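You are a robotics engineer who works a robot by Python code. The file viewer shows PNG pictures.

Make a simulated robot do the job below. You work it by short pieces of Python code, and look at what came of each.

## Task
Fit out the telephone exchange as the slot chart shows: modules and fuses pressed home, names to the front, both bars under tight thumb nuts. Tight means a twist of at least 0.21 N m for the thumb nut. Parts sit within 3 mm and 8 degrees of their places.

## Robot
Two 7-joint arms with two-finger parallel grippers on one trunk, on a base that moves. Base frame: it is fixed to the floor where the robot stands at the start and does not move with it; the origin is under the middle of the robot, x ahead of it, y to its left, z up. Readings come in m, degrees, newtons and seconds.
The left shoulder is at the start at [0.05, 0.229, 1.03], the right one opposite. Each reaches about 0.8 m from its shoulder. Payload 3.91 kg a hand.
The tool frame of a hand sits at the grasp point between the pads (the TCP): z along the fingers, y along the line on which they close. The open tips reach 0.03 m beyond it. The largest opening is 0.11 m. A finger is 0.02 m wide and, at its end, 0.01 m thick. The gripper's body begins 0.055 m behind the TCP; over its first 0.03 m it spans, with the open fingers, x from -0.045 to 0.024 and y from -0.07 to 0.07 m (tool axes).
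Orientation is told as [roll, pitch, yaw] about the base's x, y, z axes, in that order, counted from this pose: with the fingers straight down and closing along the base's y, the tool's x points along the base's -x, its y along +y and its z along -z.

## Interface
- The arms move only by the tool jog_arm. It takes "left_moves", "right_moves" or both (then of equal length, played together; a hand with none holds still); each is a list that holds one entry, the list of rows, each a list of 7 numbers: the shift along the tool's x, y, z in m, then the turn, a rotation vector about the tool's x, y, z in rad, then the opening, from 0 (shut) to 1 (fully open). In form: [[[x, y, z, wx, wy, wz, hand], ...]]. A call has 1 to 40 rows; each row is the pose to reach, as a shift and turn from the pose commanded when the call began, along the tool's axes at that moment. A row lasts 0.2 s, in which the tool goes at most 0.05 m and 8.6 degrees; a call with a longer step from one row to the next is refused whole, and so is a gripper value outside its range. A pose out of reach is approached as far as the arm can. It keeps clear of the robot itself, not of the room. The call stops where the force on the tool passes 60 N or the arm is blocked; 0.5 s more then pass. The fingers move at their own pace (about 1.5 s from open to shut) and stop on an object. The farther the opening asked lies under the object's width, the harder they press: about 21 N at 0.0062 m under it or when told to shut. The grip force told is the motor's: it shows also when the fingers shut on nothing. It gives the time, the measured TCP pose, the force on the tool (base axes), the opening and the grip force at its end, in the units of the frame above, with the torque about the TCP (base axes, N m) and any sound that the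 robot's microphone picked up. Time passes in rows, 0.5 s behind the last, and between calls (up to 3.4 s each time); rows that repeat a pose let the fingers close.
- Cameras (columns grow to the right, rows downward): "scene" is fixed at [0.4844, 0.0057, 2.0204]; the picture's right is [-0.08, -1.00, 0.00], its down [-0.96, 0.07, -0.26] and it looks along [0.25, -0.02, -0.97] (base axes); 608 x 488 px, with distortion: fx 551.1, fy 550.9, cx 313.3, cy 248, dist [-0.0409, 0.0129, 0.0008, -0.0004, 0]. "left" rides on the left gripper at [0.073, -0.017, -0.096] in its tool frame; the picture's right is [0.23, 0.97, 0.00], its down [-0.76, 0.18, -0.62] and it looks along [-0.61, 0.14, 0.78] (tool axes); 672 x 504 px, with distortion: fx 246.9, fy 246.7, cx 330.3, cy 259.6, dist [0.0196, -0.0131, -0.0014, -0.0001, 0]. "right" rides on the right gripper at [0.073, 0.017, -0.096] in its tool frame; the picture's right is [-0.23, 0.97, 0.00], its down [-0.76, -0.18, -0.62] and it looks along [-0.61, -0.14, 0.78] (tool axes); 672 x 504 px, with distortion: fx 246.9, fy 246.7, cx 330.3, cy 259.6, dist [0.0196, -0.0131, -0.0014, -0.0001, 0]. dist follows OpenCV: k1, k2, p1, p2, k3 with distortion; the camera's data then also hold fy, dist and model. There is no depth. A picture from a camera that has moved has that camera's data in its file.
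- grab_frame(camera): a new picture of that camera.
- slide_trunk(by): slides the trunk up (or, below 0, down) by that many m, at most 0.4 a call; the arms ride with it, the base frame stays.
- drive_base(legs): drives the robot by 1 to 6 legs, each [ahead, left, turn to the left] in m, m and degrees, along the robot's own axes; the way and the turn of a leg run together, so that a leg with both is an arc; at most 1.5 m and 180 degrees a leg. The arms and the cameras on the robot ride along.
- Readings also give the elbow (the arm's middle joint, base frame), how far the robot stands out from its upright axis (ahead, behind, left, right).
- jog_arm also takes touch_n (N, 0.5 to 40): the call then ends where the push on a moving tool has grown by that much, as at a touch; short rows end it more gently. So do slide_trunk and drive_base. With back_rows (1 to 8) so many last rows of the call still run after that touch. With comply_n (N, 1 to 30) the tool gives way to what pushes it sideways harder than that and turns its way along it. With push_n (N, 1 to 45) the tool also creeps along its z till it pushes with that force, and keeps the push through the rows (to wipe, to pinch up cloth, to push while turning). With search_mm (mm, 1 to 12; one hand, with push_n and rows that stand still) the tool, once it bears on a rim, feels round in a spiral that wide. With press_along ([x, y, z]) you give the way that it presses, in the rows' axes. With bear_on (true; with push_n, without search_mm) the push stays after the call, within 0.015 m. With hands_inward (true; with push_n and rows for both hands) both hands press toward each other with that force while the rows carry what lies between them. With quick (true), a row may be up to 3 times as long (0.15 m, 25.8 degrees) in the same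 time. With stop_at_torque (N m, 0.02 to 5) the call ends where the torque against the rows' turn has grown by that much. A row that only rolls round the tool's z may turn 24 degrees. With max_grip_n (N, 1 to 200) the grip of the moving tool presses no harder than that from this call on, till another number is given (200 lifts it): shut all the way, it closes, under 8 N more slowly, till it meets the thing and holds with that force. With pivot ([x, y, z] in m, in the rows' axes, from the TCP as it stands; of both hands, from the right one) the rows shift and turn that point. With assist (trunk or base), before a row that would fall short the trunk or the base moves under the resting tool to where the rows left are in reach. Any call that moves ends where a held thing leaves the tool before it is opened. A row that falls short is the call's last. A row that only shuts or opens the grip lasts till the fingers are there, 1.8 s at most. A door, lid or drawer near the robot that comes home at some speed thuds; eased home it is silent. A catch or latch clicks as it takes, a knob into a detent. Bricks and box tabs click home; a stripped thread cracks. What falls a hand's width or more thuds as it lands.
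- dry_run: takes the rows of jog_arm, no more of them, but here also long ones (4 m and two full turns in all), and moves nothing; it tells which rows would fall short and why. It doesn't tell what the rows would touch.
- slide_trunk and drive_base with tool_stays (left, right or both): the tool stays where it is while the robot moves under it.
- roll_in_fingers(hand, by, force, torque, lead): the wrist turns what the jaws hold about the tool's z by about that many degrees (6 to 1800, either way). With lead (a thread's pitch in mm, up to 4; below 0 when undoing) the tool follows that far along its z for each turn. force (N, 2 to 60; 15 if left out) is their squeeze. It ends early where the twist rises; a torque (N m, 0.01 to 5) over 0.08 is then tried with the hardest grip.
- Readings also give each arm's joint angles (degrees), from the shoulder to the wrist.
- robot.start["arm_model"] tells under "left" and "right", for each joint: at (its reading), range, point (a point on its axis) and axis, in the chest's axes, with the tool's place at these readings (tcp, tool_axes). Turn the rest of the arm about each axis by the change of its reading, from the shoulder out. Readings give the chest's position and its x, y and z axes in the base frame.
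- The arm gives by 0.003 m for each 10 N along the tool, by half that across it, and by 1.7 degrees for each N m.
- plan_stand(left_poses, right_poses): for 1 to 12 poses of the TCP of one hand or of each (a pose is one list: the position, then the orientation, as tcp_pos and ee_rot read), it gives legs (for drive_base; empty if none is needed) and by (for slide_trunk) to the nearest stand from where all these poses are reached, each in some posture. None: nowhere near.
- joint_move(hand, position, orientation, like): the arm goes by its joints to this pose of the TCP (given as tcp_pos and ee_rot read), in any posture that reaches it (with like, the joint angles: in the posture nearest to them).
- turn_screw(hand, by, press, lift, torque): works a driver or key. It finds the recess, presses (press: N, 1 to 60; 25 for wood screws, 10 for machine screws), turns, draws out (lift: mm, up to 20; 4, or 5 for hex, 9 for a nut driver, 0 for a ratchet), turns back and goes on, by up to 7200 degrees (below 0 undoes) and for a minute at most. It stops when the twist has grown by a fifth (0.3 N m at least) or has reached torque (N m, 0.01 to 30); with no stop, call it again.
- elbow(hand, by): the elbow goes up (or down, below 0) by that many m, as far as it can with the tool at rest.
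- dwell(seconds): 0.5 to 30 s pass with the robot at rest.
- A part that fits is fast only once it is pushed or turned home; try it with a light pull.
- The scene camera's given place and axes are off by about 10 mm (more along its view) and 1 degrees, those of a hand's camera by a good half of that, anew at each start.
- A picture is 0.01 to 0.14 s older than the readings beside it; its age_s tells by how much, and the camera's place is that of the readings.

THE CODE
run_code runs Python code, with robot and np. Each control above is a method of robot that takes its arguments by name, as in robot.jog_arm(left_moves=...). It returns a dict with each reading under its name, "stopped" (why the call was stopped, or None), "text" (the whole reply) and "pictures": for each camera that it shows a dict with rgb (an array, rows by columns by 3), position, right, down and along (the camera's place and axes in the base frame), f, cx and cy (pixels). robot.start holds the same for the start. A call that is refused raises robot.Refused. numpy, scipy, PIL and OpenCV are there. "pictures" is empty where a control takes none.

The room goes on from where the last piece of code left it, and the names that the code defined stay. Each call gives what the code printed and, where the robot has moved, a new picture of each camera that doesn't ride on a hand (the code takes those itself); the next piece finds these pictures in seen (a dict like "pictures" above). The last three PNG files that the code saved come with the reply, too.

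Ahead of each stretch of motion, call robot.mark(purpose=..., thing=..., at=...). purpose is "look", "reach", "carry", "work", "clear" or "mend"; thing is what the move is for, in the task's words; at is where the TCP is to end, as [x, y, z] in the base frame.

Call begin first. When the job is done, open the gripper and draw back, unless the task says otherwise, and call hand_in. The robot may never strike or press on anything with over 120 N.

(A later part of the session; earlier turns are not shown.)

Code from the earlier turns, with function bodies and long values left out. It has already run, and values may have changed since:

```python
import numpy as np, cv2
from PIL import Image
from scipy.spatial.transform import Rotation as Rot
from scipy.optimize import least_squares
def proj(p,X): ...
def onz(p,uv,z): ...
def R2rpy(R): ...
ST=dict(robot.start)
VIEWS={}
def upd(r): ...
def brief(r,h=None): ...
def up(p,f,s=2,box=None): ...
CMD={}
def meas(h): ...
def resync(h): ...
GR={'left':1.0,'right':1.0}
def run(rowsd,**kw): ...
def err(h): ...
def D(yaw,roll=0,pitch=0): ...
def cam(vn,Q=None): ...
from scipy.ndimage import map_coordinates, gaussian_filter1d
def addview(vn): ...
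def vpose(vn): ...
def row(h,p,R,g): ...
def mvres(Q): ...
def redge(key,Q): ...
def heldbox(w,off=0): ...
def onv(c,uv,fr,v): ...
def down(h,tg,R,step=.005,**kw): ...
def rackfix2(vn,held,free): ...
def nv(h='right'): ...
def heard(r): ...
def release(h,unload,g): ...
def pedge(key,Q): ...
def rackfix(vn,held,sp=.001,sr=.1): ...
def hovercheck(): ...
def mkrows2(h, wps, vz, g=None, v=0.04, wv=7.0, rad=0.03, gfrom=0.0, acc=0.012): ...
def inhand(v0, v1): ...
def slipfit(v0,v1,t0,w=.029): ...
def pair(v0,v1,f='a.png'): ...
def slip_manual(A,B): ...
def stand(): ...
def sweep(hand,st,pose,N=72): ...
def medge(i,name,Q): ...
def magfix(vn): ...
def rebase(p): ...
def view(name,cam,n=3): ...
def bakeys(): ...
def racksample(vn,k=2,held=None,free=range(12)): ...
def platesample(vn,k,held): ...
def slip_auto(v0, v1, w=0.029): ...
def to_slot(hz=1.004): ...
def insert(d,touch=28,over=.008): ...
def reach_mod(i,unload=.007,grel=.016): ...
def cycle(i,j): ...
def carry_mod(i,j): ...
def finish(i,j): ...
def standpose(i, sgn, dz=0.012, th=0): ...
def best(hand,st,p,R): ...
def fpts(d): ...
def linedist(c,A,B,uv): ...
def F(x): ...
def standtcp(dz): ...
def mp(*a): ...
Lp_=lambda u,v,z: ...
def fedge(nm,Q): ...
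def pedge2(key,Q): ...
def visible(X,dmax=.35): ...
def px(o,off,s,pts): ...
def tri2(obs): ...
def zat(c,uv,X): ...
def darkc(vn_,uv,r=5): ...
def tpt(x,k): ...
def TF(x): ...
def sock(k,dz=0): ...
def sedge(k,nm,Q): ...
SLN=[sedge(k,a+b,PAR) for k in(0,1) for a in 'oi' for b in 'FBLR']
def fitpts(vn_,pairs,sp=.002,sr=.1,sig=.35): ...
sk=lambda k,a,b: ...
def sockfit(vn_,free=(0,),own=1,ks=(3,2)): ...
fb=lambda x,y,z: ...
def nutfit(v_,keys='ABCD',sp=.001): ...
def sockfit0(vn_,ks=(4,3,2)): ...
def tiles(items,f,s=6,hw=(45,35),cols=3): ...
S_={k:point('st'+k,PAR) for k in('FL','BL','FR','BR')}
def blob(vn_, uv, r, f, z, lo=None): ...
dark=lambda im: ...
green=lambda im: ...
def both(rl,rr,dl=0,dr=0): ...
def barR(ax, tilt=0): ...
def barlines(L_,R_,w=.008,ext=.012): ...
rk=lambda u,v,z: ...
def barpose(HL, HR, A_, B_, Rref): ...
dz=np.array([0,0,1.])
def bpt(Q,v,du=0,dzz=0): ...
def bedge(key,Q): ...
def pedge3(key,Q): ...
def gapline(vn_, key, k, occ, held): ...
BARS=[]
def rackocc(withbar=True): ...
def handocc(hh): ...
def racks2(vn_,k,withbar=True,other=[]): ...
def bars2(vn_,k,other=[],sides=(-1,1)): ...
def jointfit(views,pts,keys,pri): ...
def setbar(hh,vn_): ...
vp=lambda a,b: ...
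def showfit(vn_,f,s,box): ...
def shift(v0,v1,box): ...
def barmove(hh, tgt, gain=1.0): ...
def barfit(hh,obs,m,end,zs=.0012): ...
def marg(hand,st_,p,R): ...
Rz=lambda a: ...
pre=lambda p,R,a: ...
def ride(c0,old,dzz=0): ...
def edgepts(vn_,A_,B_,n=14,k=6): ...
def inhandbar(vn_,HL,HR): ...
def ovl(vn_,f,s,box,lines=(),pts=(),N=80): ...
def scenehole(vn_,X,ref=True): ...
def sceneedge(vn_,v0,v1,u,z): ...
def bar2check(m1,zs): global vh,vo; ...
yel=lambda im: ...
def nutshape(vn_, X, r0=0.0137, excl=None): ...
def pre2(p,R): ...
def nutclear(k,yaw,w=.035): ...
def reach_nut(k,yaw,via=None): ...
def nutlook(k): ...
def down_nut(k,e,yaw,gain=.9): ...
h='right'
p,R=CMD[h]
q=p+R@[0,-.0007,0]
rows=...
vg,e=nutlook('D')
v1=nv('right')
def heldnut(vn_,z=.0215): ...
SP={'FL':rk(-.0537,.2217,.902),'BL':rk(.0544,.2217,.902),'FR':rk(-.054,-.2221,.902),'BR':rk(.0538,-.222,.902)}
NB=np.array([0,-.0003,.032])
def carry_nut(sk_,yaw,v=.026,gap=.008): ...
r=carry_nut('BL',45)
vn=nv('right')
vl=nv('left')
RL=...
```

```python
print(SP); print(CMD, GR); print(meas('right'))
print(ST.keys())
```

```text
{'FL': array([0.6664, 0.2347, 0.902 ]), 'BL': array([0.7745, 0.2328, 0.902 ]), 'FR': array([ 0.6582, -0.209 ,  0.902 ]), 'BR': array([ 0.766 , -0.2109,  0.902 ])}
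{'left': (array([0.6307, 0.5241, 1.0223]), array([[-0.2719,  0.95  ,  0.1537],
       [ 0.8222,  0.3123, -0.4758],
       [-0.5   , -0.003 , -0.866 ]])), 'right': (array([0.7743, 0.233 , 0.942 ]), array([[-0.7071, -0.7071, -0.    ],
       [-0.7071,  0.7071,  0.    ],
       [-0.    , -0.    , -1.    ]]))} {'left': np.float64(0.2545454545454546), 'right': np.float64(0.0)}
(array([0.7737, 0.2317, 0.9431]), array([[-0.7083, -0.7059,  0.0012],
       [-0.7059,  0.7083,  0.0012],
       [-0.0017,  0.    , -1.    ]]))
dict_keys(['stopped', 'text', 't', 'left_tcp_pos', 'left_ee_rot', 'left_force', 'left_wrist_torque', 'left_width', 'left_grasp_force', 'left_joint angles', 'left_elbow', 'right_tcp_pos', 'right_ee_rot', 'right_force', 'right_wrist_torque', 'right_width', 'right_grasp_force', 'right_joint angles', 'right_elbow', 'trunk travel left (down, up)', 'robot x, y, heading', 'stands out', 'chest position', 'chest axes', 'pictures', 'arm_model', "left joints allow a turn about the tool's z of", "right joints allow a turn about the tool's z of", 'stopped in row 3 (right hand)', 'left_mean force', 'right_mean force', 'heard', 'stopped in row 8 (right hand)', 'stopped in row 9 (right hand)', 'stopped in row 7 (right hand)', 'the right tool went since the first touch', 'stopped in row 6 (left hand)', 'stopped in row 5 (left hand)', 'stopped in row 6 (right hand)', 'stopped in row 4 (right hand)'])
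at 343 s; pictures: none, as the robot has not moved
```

```python
h='right';p,R=CMD[h]
zt=SP['BL'][2]+NB[2]
robot.mark(purpose='carry',thing='thumb nut',at=[float(p[0]),float(p[1]),float(zt-.003)])
rows=[row(h,np.r_[p[:2],z],R,0.) for z in (.939,.9365,.9345,.933,.9315,.930)]
r=run({h:rows},touch_n=4);brief(r,h);heard(r);print(err(h))
a=nv('right');b=nv('left');addview(a)
tiles([(a,SP['BL']),(b,SP['BL'])],'t.png',s=10,hw=(45,35),cols=2)
```

```text
t=344.7 stop=None
 right: p=[0.7725, 0.2332, 0.9315] e=[0.1, 0.0, 45.1] F=[-1.6, 0.0, -0.3] T=[0.03, 0.05, 0.0] w=0.027 g=20.6 q=[82.6, 21.1, -88.0, 66.4, -96.1, 86.6, -155.3]
(array([-1.79,  0.23,  1.5 ]), array([0.07, 0.07, 0.1 ]))
R130 (281, 186, 371, 256)
L131 (281, 229, 371, 299)
at 345 s; pictures: scene, t.png
```

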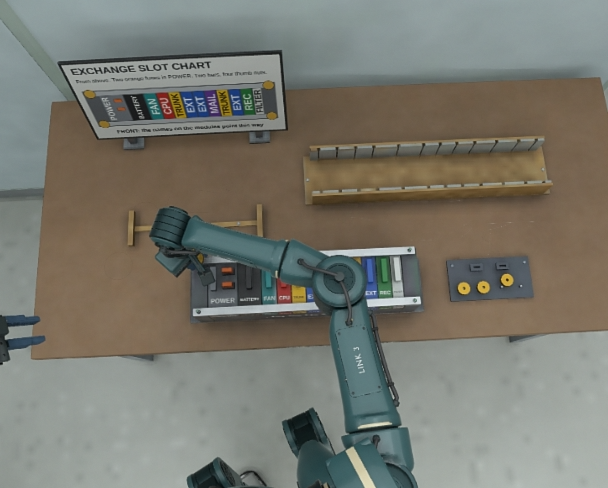

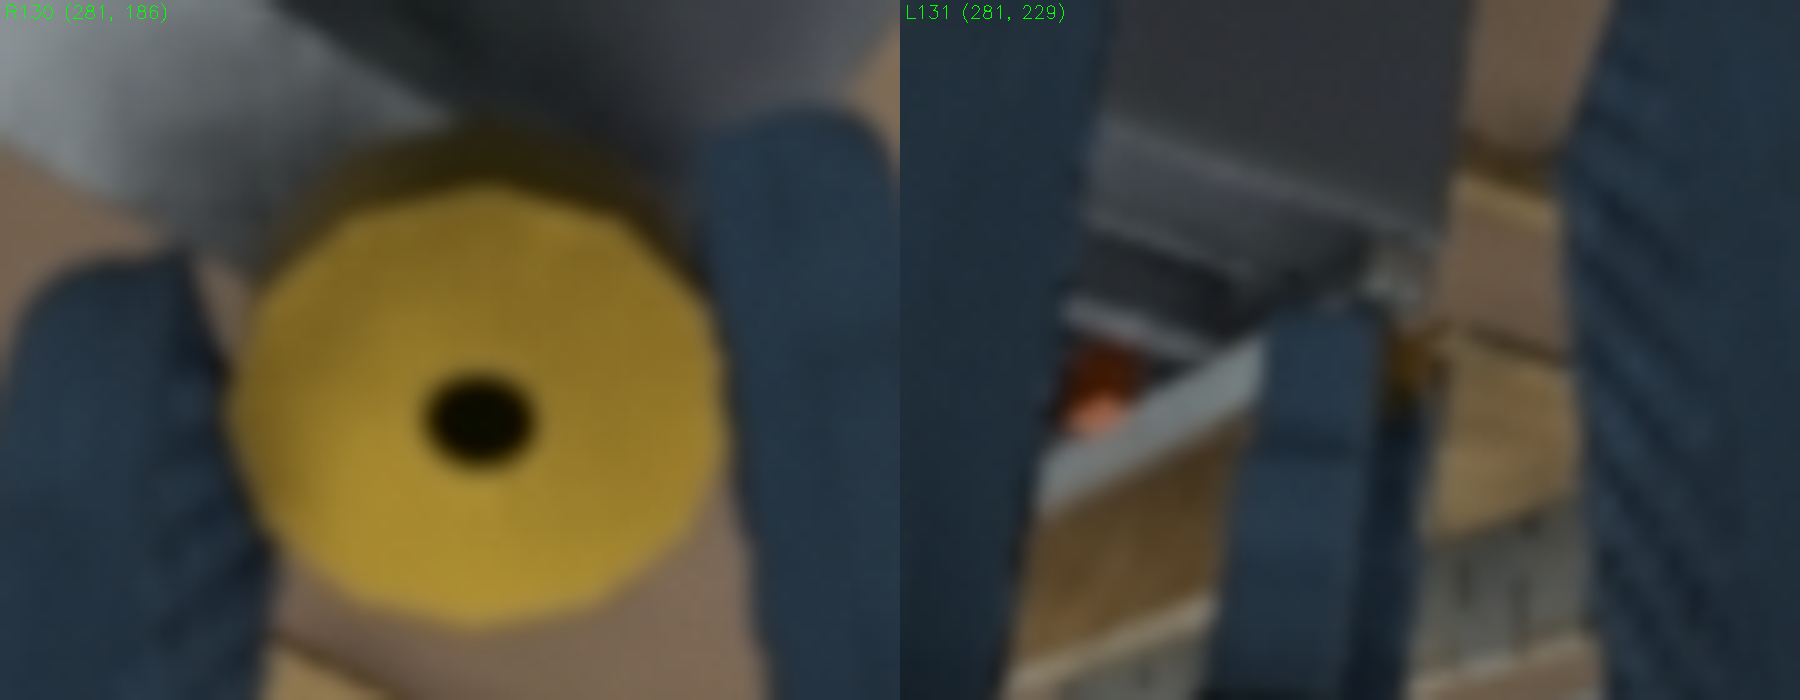

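```python
h='right';p,R=CMD[h]
rows=[row(h,np.r_[p[:2],z],R,0.) for z in (.9288,.9276,.9264,.9252,.924)]
r=run({h:rows},touch_n=4);brief(r,h);heard(r);print(err(h))
a=nv('right');b=nv('left');addview(a)
tiles([(a,SP['BL']),(b,SP['BL'])],'t.png',s=10,hw=(45,35),cols=2)
```

```text
t=346.0 stop=stopped in row 4 (right hand): the force on the tool changed by as much as was asked; the commanded pose now lies on the row's line, as far along as the tool got
 right: p=[0.7725, 0.2331, 0.9315] e=[0.1, -0.2, 45.0] F=[0.0, 2.1, -0.3] T=[0.04, 0.02, -0.02] w=0.027 g=21.1 q=[82.6, 21.2, -87.9, 66.7, -96.1, 86.4, -155.2]
(array([0., 0., 0.]), array([0., 0., 0.]))
R132 (281, 186, 371, 256)
L133 (281, 230, 371, 300)
at 346 s; pictures: scene, t.png
```

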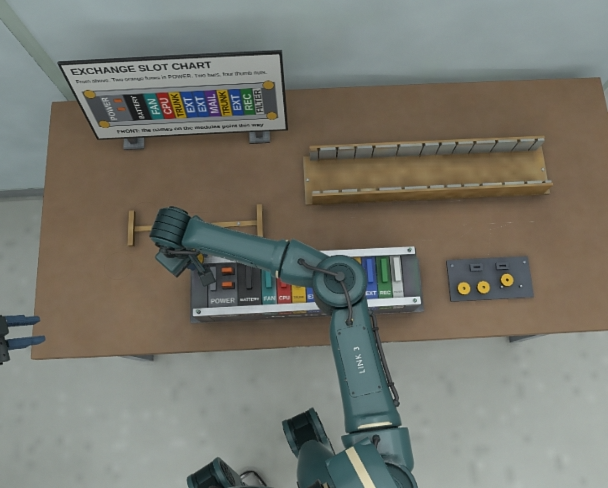

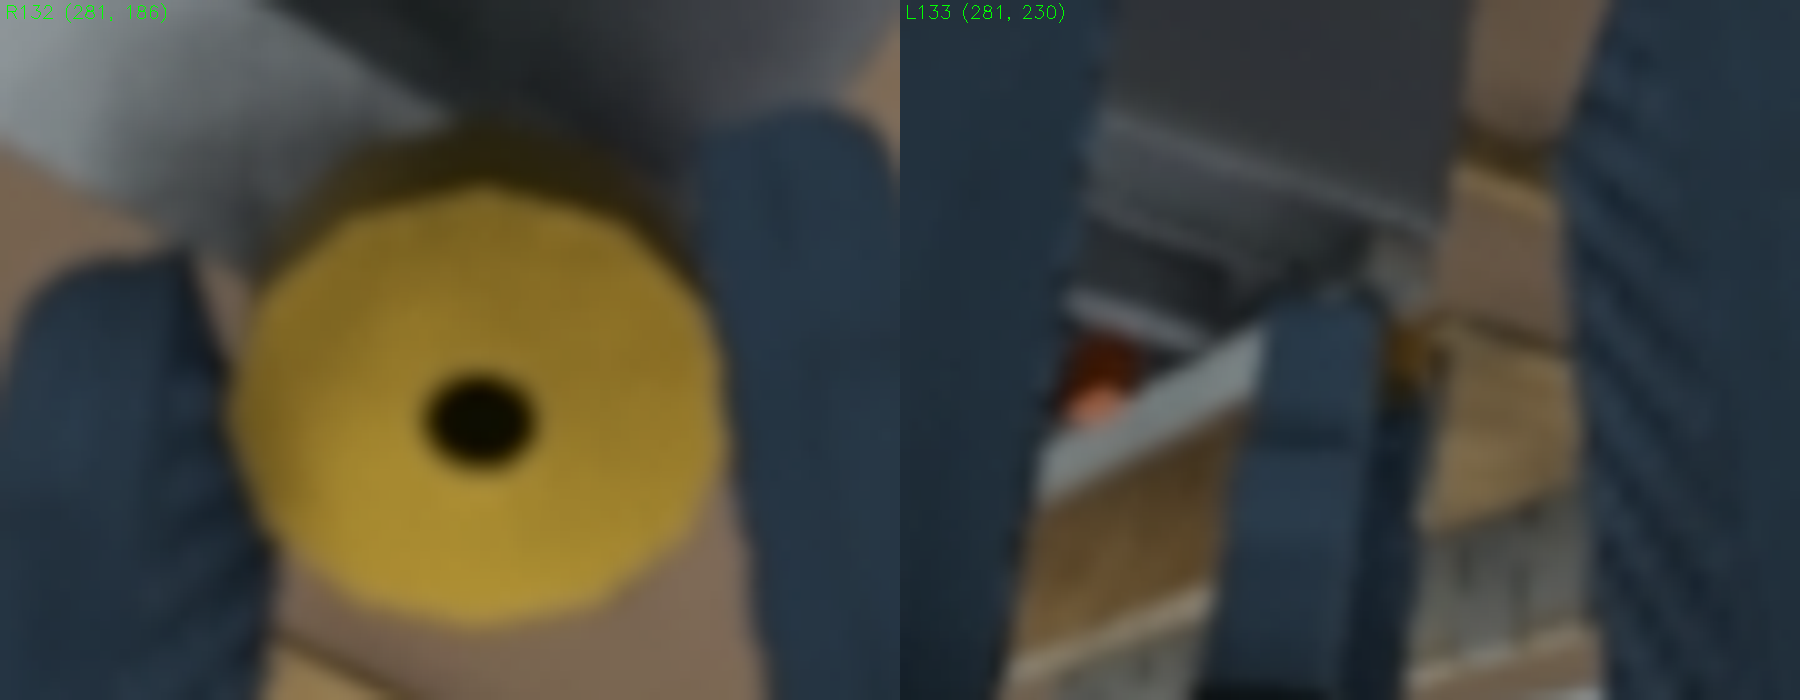

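```python
h='right';p,R=CMD[h]
robot.mark(purpose='work',thing='thumb nut',at=[float(p[0]),float(p[1]),float(p[2]-.006)])
r=run({h:[[0,0,0,0,0,0,0.]]*3},push_n=6,search_mm=3);brief(r,h);heard(r);print(r['text'][:600])
a=nv('right');b=nv('left');addview(a)
tiles([(a,SP['BL']),(b,SP['BL'])],'t.png',s=10,hw=(45,35),cols=2)
```

```text
t=351.9 stop=stopped in row 3 (right hand): it sank and bears again, or is held from two sides; the commanded pose is now the measured one
 right: p=[0.7744, 0.2335, 0.9305] e=[-0.2, 0.6, 45.4] F=[-2.5, -0.9, 1.4] T=[-0.05, 0.05, -0.02] w=0.027 g=20.7 q=[82.6, 20.3, -88.1, 65.2, -95.9, 87.2, -156.0]
   left_mean force [-0.03, 0.12, 0.05]
   right_mean force [-0.21, 1.17, 5.53]
   the right tool went since the first touch [0.0004, 0.0006, -0.0007]
t: 351.9
left_tcp_pos: [0.6302, 0.5241, 1.0227]
left_ee_rot: [-0.1, -30.0, -71.7]
left_force: [0.5, -0.6, 0.6]
left_mean force: [-0.03, 0.12, 0.05]
left_wrist_torque: [-0.01, 0.02, -0.02]
left_width: 0.0277
left_grasp_force: 0.1
left_joint angles: [84.9, 41.3, -79.1, 69.8, 111.7, -84.6, -68.1]
left_elbow: [0.2964, 0.6177, 1.1619]
right_tcp_pos: [0.7744, 0.2335, 0.9305]
right_ee_rot: [-0.2, 0.6, 45.4]
right_force: [-2.5, -0.9, 1.4]
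right_mean force: [-0.21, 1.17, 5.53]
right_wrist_torque: [-0.05, 0.05, -0.02]
right_width: 0.027
right_grasp_force: 20.7
right_joint angles: [82.6, 20.3, -88.1, 65.
R134 (282, 185, 372, 255)
L135 (281, 229, 371, 299)
at 352 s; pictures: scene, t.png
```

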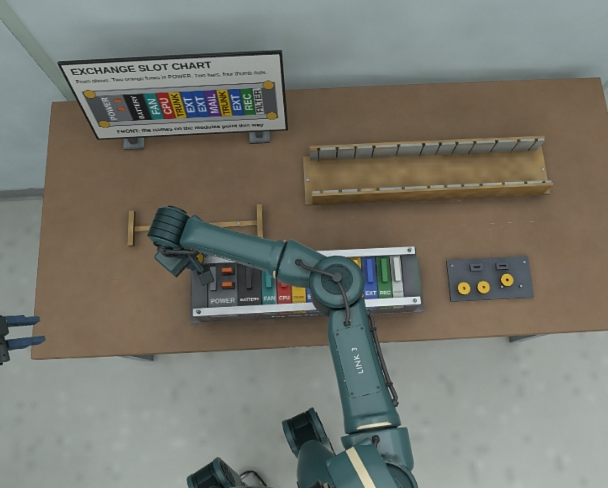

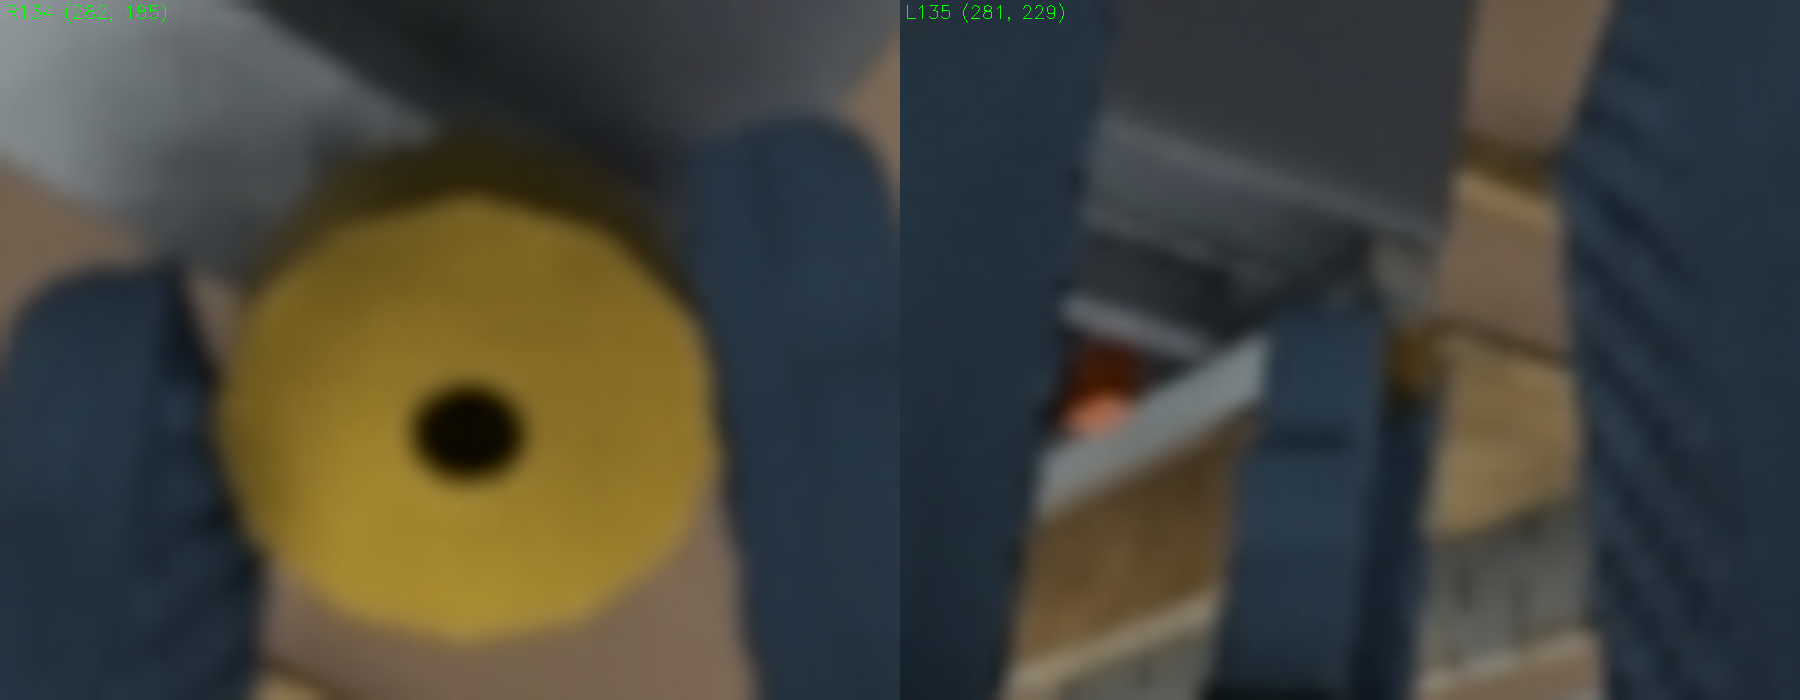

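```python
h='right';print(ST["right joints allow a turn about the tool's z of"])
p,R=CMD[h];c0=np.array([.7738,.2333,p[2]]);y0=45.4
angs=[5,15]+list(range(35,296,20))+[303]
rows=[]
for a_ in angs:
    Rn=D(y0-a_);rw=row(h,c0,Rn,0.);rows.append(rw)
tx=robot.dry_run(right_moves=[rows])['text'];print(tx)
print(np.round(rows,3)[[0,1,8,9,10,11,-1]])
```

```text
[330.0, -10.0]
right hand would fall short: row 11, 12, 13, 14, 15, 16, 17 (row 11: joint 7 at its end (1 is at the shoulder); short by 0.0 m and 149.0 degrees; another posture of the arm reaches the last pose; with assist the robot looks for a place from which the rows are in reach)
[[ 0.001  0.     0.    -0.004 -0.01   0.087  0.   ]
 [ 0.001  0.     0.    -0.005 -0.01   0.262  0.   ]
 [ 0.001  0.     0.    -0.015  0.002  2.705  0.   ]
 [ 0.001  0.     0.    -0.016  0.005  3.054  0.   ]
 [ 0.001  0.     0.     0.014 -0.007 -2.88   0.   ]
 [ 0.001  0.     0.     0.012 -0.009 -2.531  0.   ]
 [ 0.001  0.     0.     0.002 -0.011 -0.995  0.   ]]
at 352 s; pictures: scene
```

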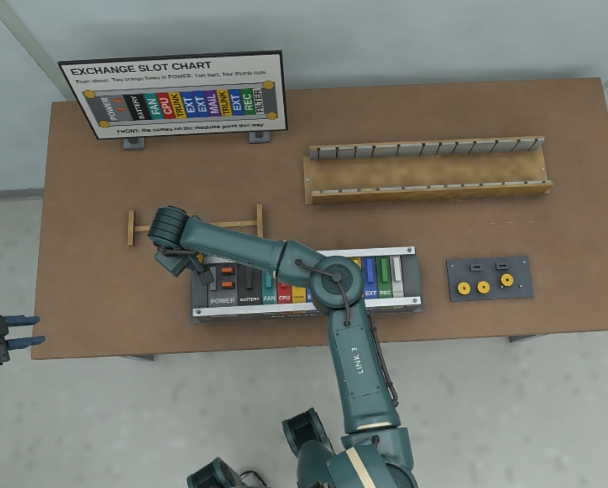

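```python
def turnrows(h,c0,y0,angs,g,dzs=None):
    rows=[]
    for i,a_ in enumerate(angs):
        rw=row(h,c0-dz*(0 if dzs is None else dzs[i]),D(y0-a_),g);v=np.array(rw[3:6]);n=np.linalg.norm(v)
        if abs(a_)>90 and np.sign(v[2])!=np.sign(a_): v=v*(1-2*np.pi/n)
        rw[3:6]=[float(x) for x in v];rows.append(rw)
    return rows
rows=turnrows(h,c0,y0,angs,0.)
tx=robot.dry_run(right_moves=[rows])['text'];print(tx);print(np.round(rows,3)[[0,9,10,11,-1]])
if tx.startswith('every row'):
    r=run({h:rows},push_n=4,stop_at_torque=.15);brief(r,h);heard(r)
    a=nv('right');b=nv('left');addview(a)
    tiles([(a,SP['BL']),(b,SP['BL'])],'t.png',s=10,hw=(45,35),cols=2)
```

```text
every row is in reach
[[ 0.001  0.     0.    -0.004 -0.01   0.087  0.   ]
 [ 0.001  0.     0.    -0.016  0.005  3.054  0.   ]
 [ 0.001  0.     0.    -0.017  0.008  3.403  0.   ]
 [ 0.001  0.     0.    -0.018  0.013  3.752  0.   ]
 [ 0.001  0.     0.    -0.011  0.06   5.288  0.   ]]
t=355.7 stop=None
 right: p=[0.7746, 0.2331, 0.9288] e=[-0.2, -0.1, 101.9] F=[1.3, -1.5, 2.1] T=[-0.02, -0.07, 0.05] w=0.027 g=20.5 q=[75.6, 20.1, -75.4, 66.3, -106.3, 92.9, 146.2]
R136 (284, 185, 374, 255)
L137 (281, 229, 371, 299)
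at 356 s; pictures: scene, t.png
```

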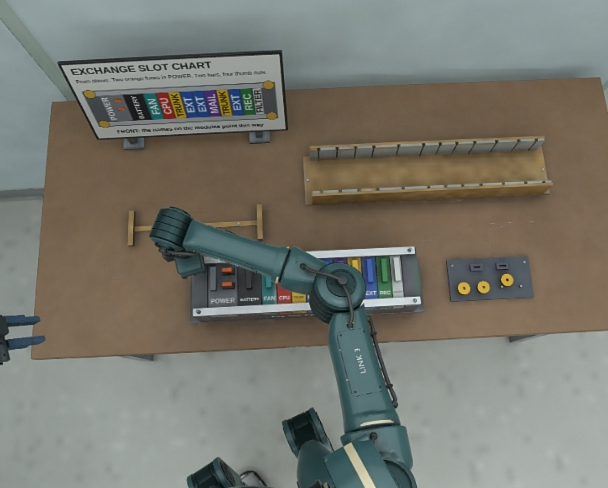

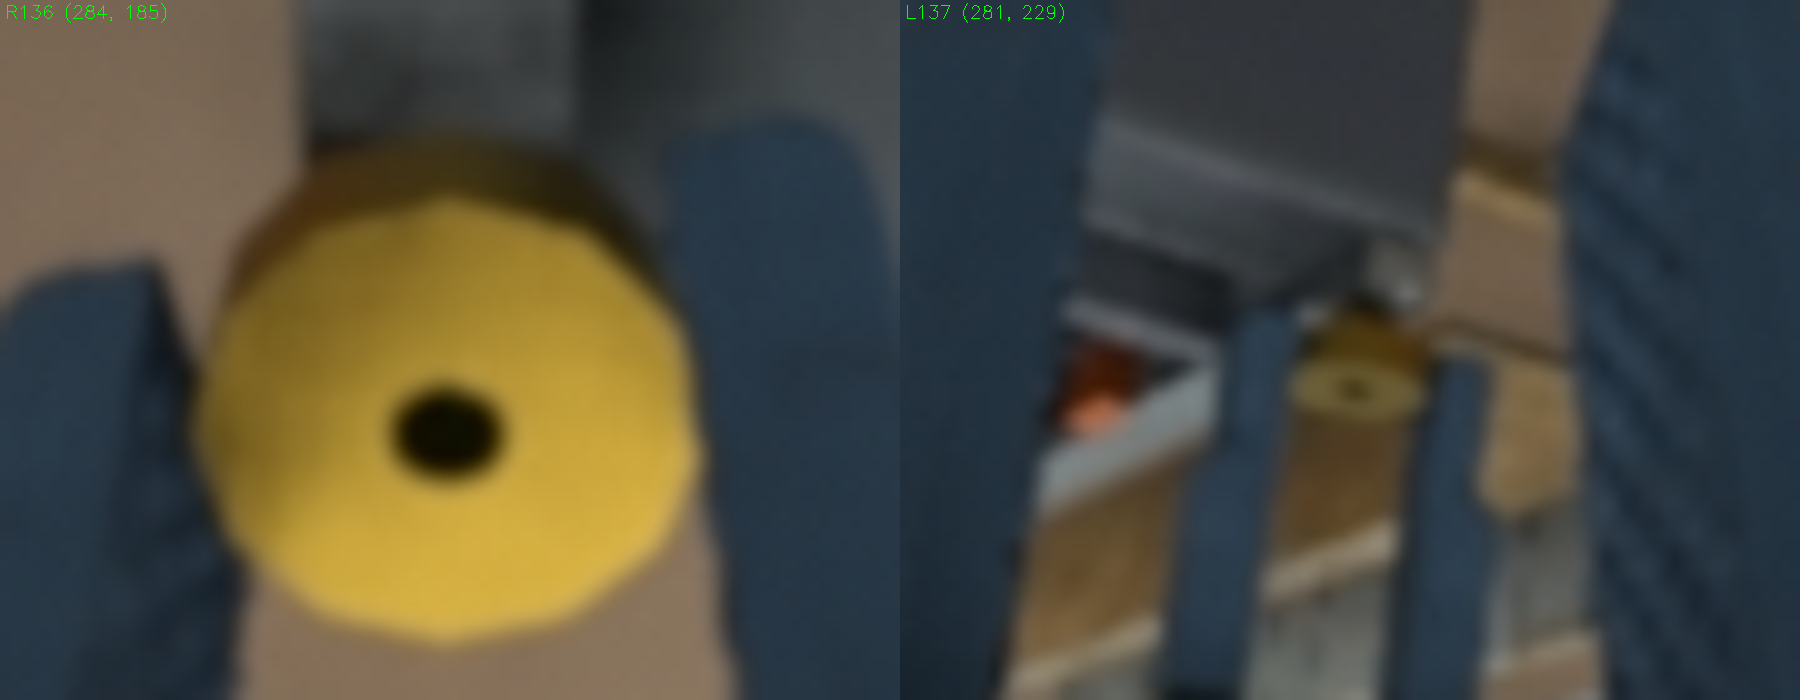

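```python
r=upd(robot.roll_in_fingers(hand='right',by=1440,lead=1.6,torque=0.30,force=15));resync('right');GR['right']=r['right_width']/.11
brief(r,'right');heard(r);print(r['text'][-700:])
a=nv('right');b=nv('left');addview(a)
tiles([(a,SP['BL']),(b,SP['BL'])],'t.png',s=10,hw=(45,35),cols=2)
```

```text
t=386.2 stop=it has come off its thread and is still held
 right: p=[0.7727, 0.2354, 0.9269] e=[-0.1, -0.1, 108.4] F=[0.7, -1.0, -0.2] T=[-0.02, 0.03, 0.04] w=0.026 g=13.3 q=[76.1, 19.8, -76.8, 65.8, -105.3, 92.0, 140.2]
   heard pop
   fingers rolled 370.0
   strokes 4
, 111.7, -84.6, -68.1]
left_elbow: [0.2964, 0.6177, 1.1619]
right_tcp_pos: [0.7727, 0.2354, 0.9269]
right_ee_rot: [-0.1, -0.1, 108.4]
right_force: [0.7, -1.0, -0.2]
right_wrist_torque: [-0.02, 0.03, 0.04]
right_width: 0.026
right_grasp_force: 13.3
right_joint angles: [76.1, 19.8, -76.8, 65.8, -105.3, 92.0, 140.2]
right_elbow: [0.6463, -0.0376, 1.1108]
trunk travel left (down, up): [-0.398, 0.105]
robot x, y, heading: [0.2053, 0.1087, 24.5]
stands out: [0.628, 0.295, 0.484, 0.385]
chest position: [0.2047, 0.1102, 1.1778]
chest axes: [[0.9113, 0.4117, 0.0], [-0.4117, 0.9113, 0.0], [0.0, 0.0, 1.0]]
heard: pop
fingers rolled: 370.0
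strokes: 4
stopped: it has come off its thread and is still held
R138 (280, 183, 370, 253)
L139 (281, 229, 371, 299)
at 386 s; pictures: scene, t.png
```

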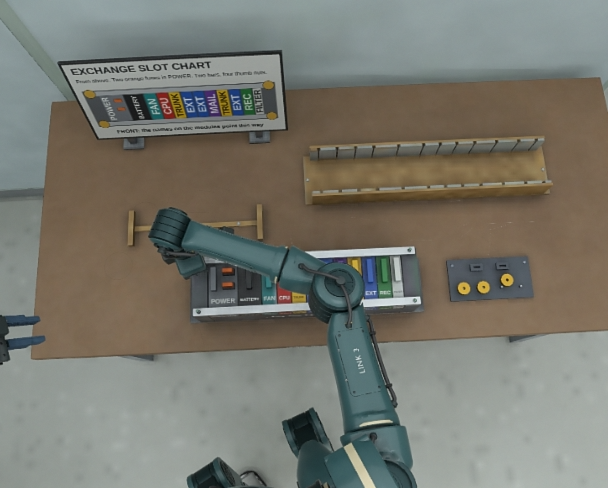

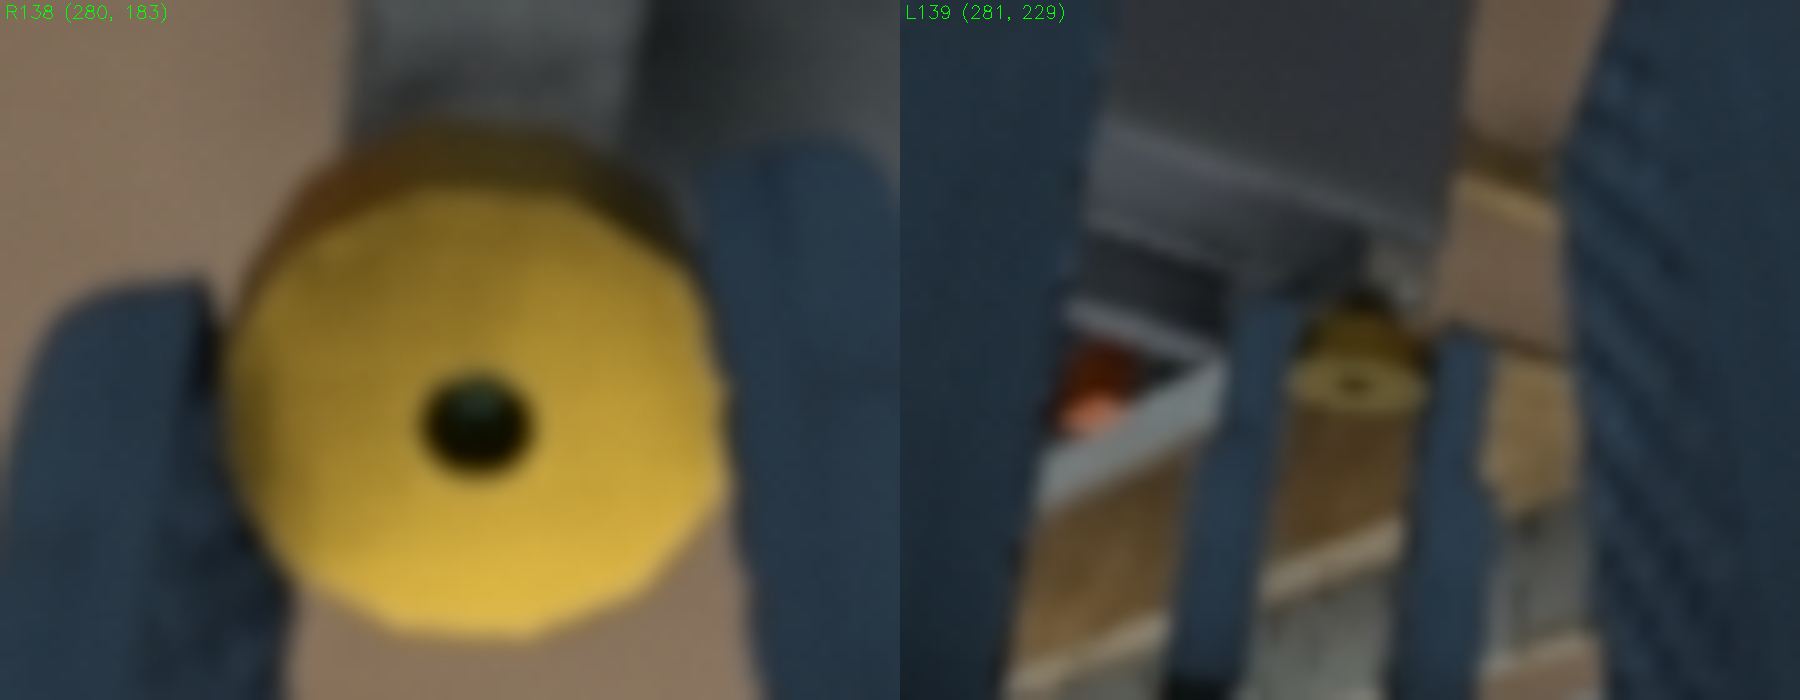

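```python
for vn_ in ('R130','R132','R134','R136','R138'):
    t,R=vpose(vn_);print(vn_,np.round(t,4),np.round(R2rpy(R),2))
    for z in (.019,.021,.023):
        try:
            c=cam(vn_);X=t+R@[0,0,z];o=blob(vn_,proj(c,X)[0],.008,lambda im:-yel(im),X[2]);s=nutshape(vn_,o[0],excl=lambda a:False)
            print('  z',z,'hole',np.round(o[0],4),round(o[1]*1000,2),'outline',np.round(s[0],4),s[1:])
        except Exception as e: print(e)
tiles([(v,SP['BL']) for v in ('L135','L137','L139')],'t.png',s=16,hw=(20,20),cols=3)
up(VIEWS['R138'],'r.png',2)
```

```text
R130 [0.7725 0.2332 0.9315] [ 0.1  0.  45.1]
  z 0.019 hole [0.7718 0.2327 0.9125] 5.58 outline [0.7717 0.2326 0.9125] (np.float64(26.98), np.float64(16.1), np.float64(0.26), 120)
  z 0.021 hole [0.7728 0.2334 0.9105] 5.67 outline [0.7727 0.2333 0.9105] (np.float64(27.4), np.float64(14.5), np.float64(0.26), 120)
  z 0.023 hole [0.7739 0.234  0.9085] 5.77 outline [0.7738 0.2339 0.9085] (np.float64(27.8), np.float64(16.4), np.float64(0.25), 120)
R132 [0.7725 0.2331 0.9315] [ 0.1 -0.2 45. ]
  z 0.019 hole [0.7719 0.2327 0.9125] 5.58 outline [0.7717 0.2326 0.9125] (np.float64(26.96), np.float64(16.6), np.float64(0.28), 120)
  z 0.021 hole [0.7729 0.2334 0.9105] 5.68 outline [0.7728 0.2333 0.9105] (np.float64(27.39), np.float64(16.5), np.float64(0.27), 120)
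  z 0.023 hole [0.774  0.234  0.9085] 5.77 outline [0.7739 0.2339 0.9085] (np.float64(27.79), np.float64(16.5), np.float64(0.27), 120)
R134 [0.7744 0.2335 0.9305] [-0.2  0.6 45.4]
  z 0.019 hole [0.7738 0.2328 0.9115] 5.59 outline [0.7737 0.2327 0.9115] (np.float64(27.09), np.float64(16.5), np.float64(0.27), 120)
  z 0.021 hole [0.7748 0.2335 0.9095] 5.69 outline [0.7748 0.2334 0.9095] (np.float64(27.5), np.float64(14.2), np.float64(0.26), 120)
  z 0.023 hole [0.7759 0.2341 0.9075] 5.79 outline [0.7758 0.234  0.9075] (np.float64(27.92), np.float64(16.3), np.float64(0.25), 120)
R136 [0.7746 0.2331 0.9288] [ -0.2  -0.1 101.9]
  z 0.019 hole [0.775  0.2324 0.9098] 5.77 outline [0.7748 0.2325 0.9098] (np.float64(27.11), np.float64(13.5), np.float64(0.24), 120)
  z 0.021 hole [0.775  0.2337 0.9078] 5.87 outline [0.7748 0.2337 0.9078] (np.float64(27.53), np.float64(13.6), np.float64(0.23), 120)
  z 0.023 hole [0.775  0.2349 0.9058] 5.96 outline [0.7749 0.235  0.9058] (np.float64(27.94), np.float64(13.5), np.float64(0.22), 120)
R138 [0.7727 0.2354 0.9269] [ -0.1  -0.1 108.4]
  z 0.019 hole [0.7738 0.233  0.9079] 5.93 outline [0.7737 0.2331 0.9079] (np.float64(27.35), np.float64(1.1), np.float64(0.41), 120)
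  z 0.021 hole [0.7737 0.2342 0.9059] 6.03 outline [0.7736 0.2344 0.9059] (np.float64(27.77), np.float64(1.2), np.float64(0.4), 120)
  z 0.023 hole [0.7736 0.2354 0.9039] 6.13 outline [0.7735 0.2356 0.9039] (np.float64(28.17), np.float64(1.5), np.float64(0.4), 120)
L135 (306, 244, 346, 284)
L137 (306, 244, 346, 284)
L139 (306, 244, 346, 284)
at 386 s; pictures: t.png, r.png
```

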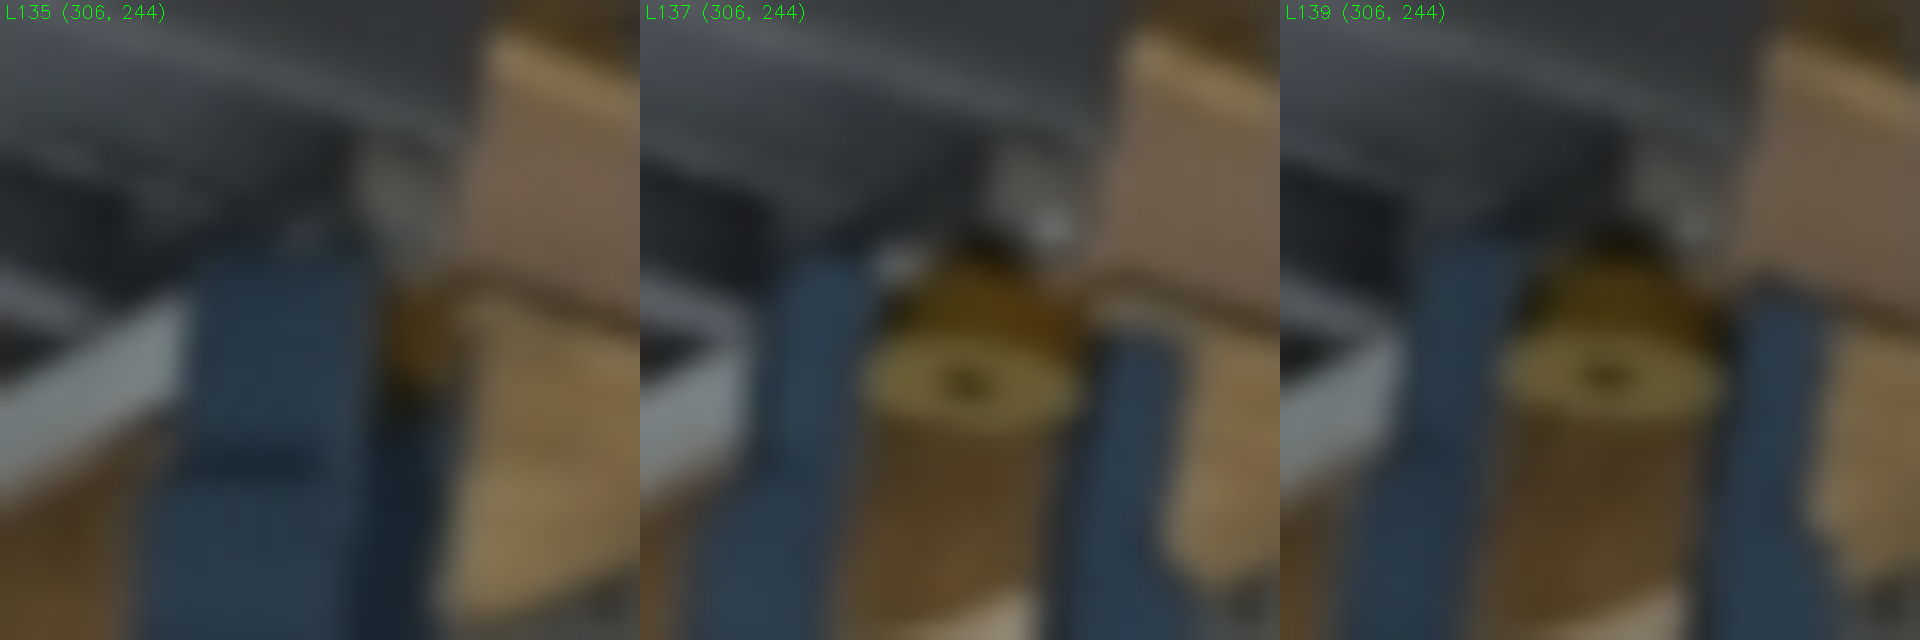

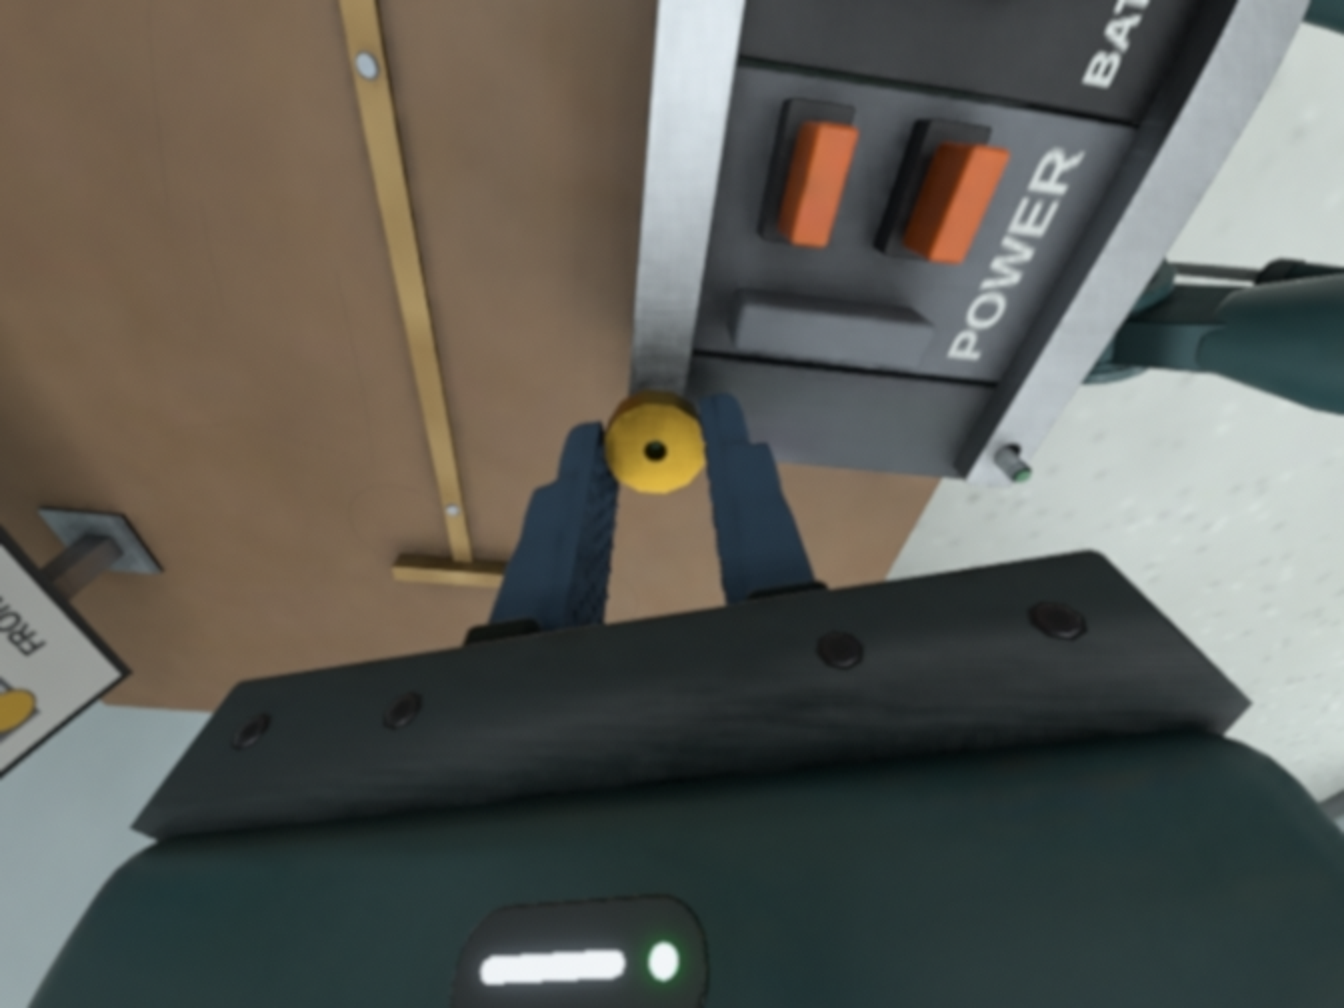

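```python
def nutpose(vn_,X,excl=None,ap=.0137):
    c=cam(vn_);g=yel(c['rgb'].astype(float));o=blob(vn_,proj(c,X)[0],.008,lambda im:-yel(im),X[2]);X=o[0]
    an=np.radians(np.arange(0,360,2.));rr=np.arange(.0095,.0185,.00005);Q=[]
    for a in an:
        Pp=X+np.c_[rr*np.cos(a),rr*np.sin(a),0*rr];q=proj(c,Pp);s=map_coordinates(g,[q[:,1],q[:,0]],order=3)
        d=-np.gradient(gaussian_filter1d(s,6));i=np.argmax(d)
        if i<20 or i>len(rr)-20: continue
        lo,hi=s[min(i+28,len(s)-1)],s[max(i-28,0)]
        if hi-lo<30: continue
        j0=max(i-28,0);j=j0+np.argmax(s[j0:]<(lo+hi)/2);Q.append(q[j])
    Q=np.array(Q);C=np.array(c['position']);Dd=np.array([onz(c,q,X[2]) for q in Q])-C
    def F(x):
        Rr=Rot.from_rotvec([x[3],x[4],0]).as_matrix();P0=X+x[:3]*1e-3;n=Rr[:,2]
        P=C+Dd*(((P0-C)@n)/(Dd@n))[:,None];d=(P-P0)@Rr*1e3
        a=(np.arctan2(d[:,1],d[:,0])-x[5]+np.pi/12)%(np.pi/6)-np.pi/12;return np.hypot(d[:,0],d[:,1])*np.cos(a)-ap*1e3
    so=min((least_squares(F,[0,0,0,0,0,ph],loss='soft_l1',f_scale=.08) for ph in(0,.13,.26,.39)),key=lambda s:s.cost)
    P0=X+so.x[:3]*1e-3;t,R=vpose(vn_);n=Rot.from_rotvec([so.x[3],so.x[4],0]).as_matrix()[:,2]
    print(vn_,'top',np.round(P0,4),'tilt(normal xy) deg',np.round(np.degrees(n[:2]),1),'phase',round(np.degrees(so.x[5])%30,1),'rms',round(np.sqrt(np.mean(so.fun**2)),2),len(Q),'| in tool',np.round(R.T@(P0-t)*1e3,1),np.round(np.degrees((R.T@n)[:2]),1))
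    return P0,n,np.degrees(so.x[5])%30
from scipy.ndimage import gaussian_filter1d
for vn_ in ('R126','R127','R128','R130','R132','R134','R136','R138'):
    if vn_ not in VIEWS: continue
    t,R=vpose(vn_)
    try: nutpose(vn_,t+R@[0,0,.0205])
    except Exception as e: print(vn_,e)
for i in range(2):
    a=nv('right');addview(a);t,R=vpose(a);nutpose(a,t+R@[0.002,0,.0195])
```

```text
R126 top [ 0.7351 -0.3377  0.7989] tilt(normal xy) deg [-0.8  2.7] phase 11.3 rms 0.18 180 | in tool [-1.4 -0.5 22.6] [2.7 1.2]
R127 top [ 0.7362 -0.3382  0.8152] tilt(normal xy) deg [-1.5  2.6] phase 10.7 rms 0.41 180 | in tool [-1.9 -0.6 23.6] [3.  0.6]
R128 top [0.7751 0.2325 0.9201] tilt(normal xy) deg [-1.6 -0.2] phase 15.5 rms 0.18 180 | in tool [-1.5 -0.4 23. ] [1.2 1. ]
R130 top [0.7739 0.234  0.9084] tilt(normal xy) deg [-1.4 -0.4] phase 15.3 rms 0.15 180 | in tool [-1.6 -0.5 23.1] [1.3 0.8]
R132 top [0.7741 0.234  0.9083] tilt(normal xy) deg [-1.3 -0.7] phase 15.9 rms 0.17 180 | in tool [-1.7 -0.5 23.2] [1.2 0.5]
R134 top [0.7756 0.2338 0.9081] tilt(normal xy) deg [-1.  -0.7] phase 15.9 rms 0.16 180 | in tool [-1.3 -0.5 22.4] [1.8 0.1]
R136 top [0.7749 0.2341 0.9072] tilt(normal xy) deg [ 0.2 -1. ] phase 12.7 rms 0.58 180 | in tool [-0.9 -0.4 21.6] [ 0.9 -0.2]
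R138 top [0.7737 0.2344 0.9057] tilt(normal xy) deg [ 1.3 -2.2] phase 2.2 rms 0.63 174 | in tool [ 1.3 -0.6 21.2] [ 2.4 -0.6]
R140 top [0.7737 0.2344 0.9059] tilt(normal xy) deg [ 1.  -1.8] phase 1.6 rms 0.57 173 | in tool [ 1.3 -0.6 21. ] [ 1.9 -0.4]
R141 top [0.7737 0.2344 0.9057] tilt(normal xy) deg [ 1.1 -2.4] phase 2.1 rms 0.7 174 | in tool [ 1.3 -0.6 21.2] [ 2.5 -0.4]
at 386 s; pictures: none, as the robot has not moved
```

```python
h='right';p,R=CMD[h];y0=R2rpy(R)[2]
robot.mark(purpose='mend',thing='thumb nut',at=[.7742,.2336,.927])
go=.036/.11;c0=np.array([.7742,.2336,.9275])
tot=-(391.7-y0);n=13
angs=[tot*(i+1)/n for i in range(n)]
rows=[[0,0,0,0,0,0,go],row(h,c0,D(y0),go)]+turnrows(h,c0,y0,angs,go)
tx=robot.dry_run(right_moves=[rows])['text'];print(tx,tot/n)
r=run({h:rows});brief(r,h);heard(r);print(err(h))
a=nv('right');b=nv('left');addview(a);t,R=vpose(a);nutpose(a,np.array([.7742,.2336,.907]))
tiles([(a,SP['BL']),(b,SP['BL'])],'t.png',s=10,hw=(45,35),cols=2)
```

```text
every row is in reach -21.792307692307688
t=389.9 stop=None
 right: p=[0.775, 0.2335, 0.929] e=[0.2, 0.2, 31.8] F=[0.1, 0.2, -0.2] T=[0.0, -0.02, -0.01] w=0.0361 g=0.2 q=[82.6, 20.7, -88.4, 65.5, -95.8, 86.1, -142.6]
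(array([ 0.8, -0.1,  1.5]), array([0.06, 0.28, 0.1 ]))
R142 top [0.775  0.2335 0.9065] tilt(normal xy) deg [-1.5 -0.5] phase 1.7 rms 0.09 180 | in tool [-0.1 -0.  22.5] [1.8 0.6]
R142 (282, 185, 372, 255)
L143 (281, 229, 371, 299)
at 390 s; pictures: scene, t.png
```

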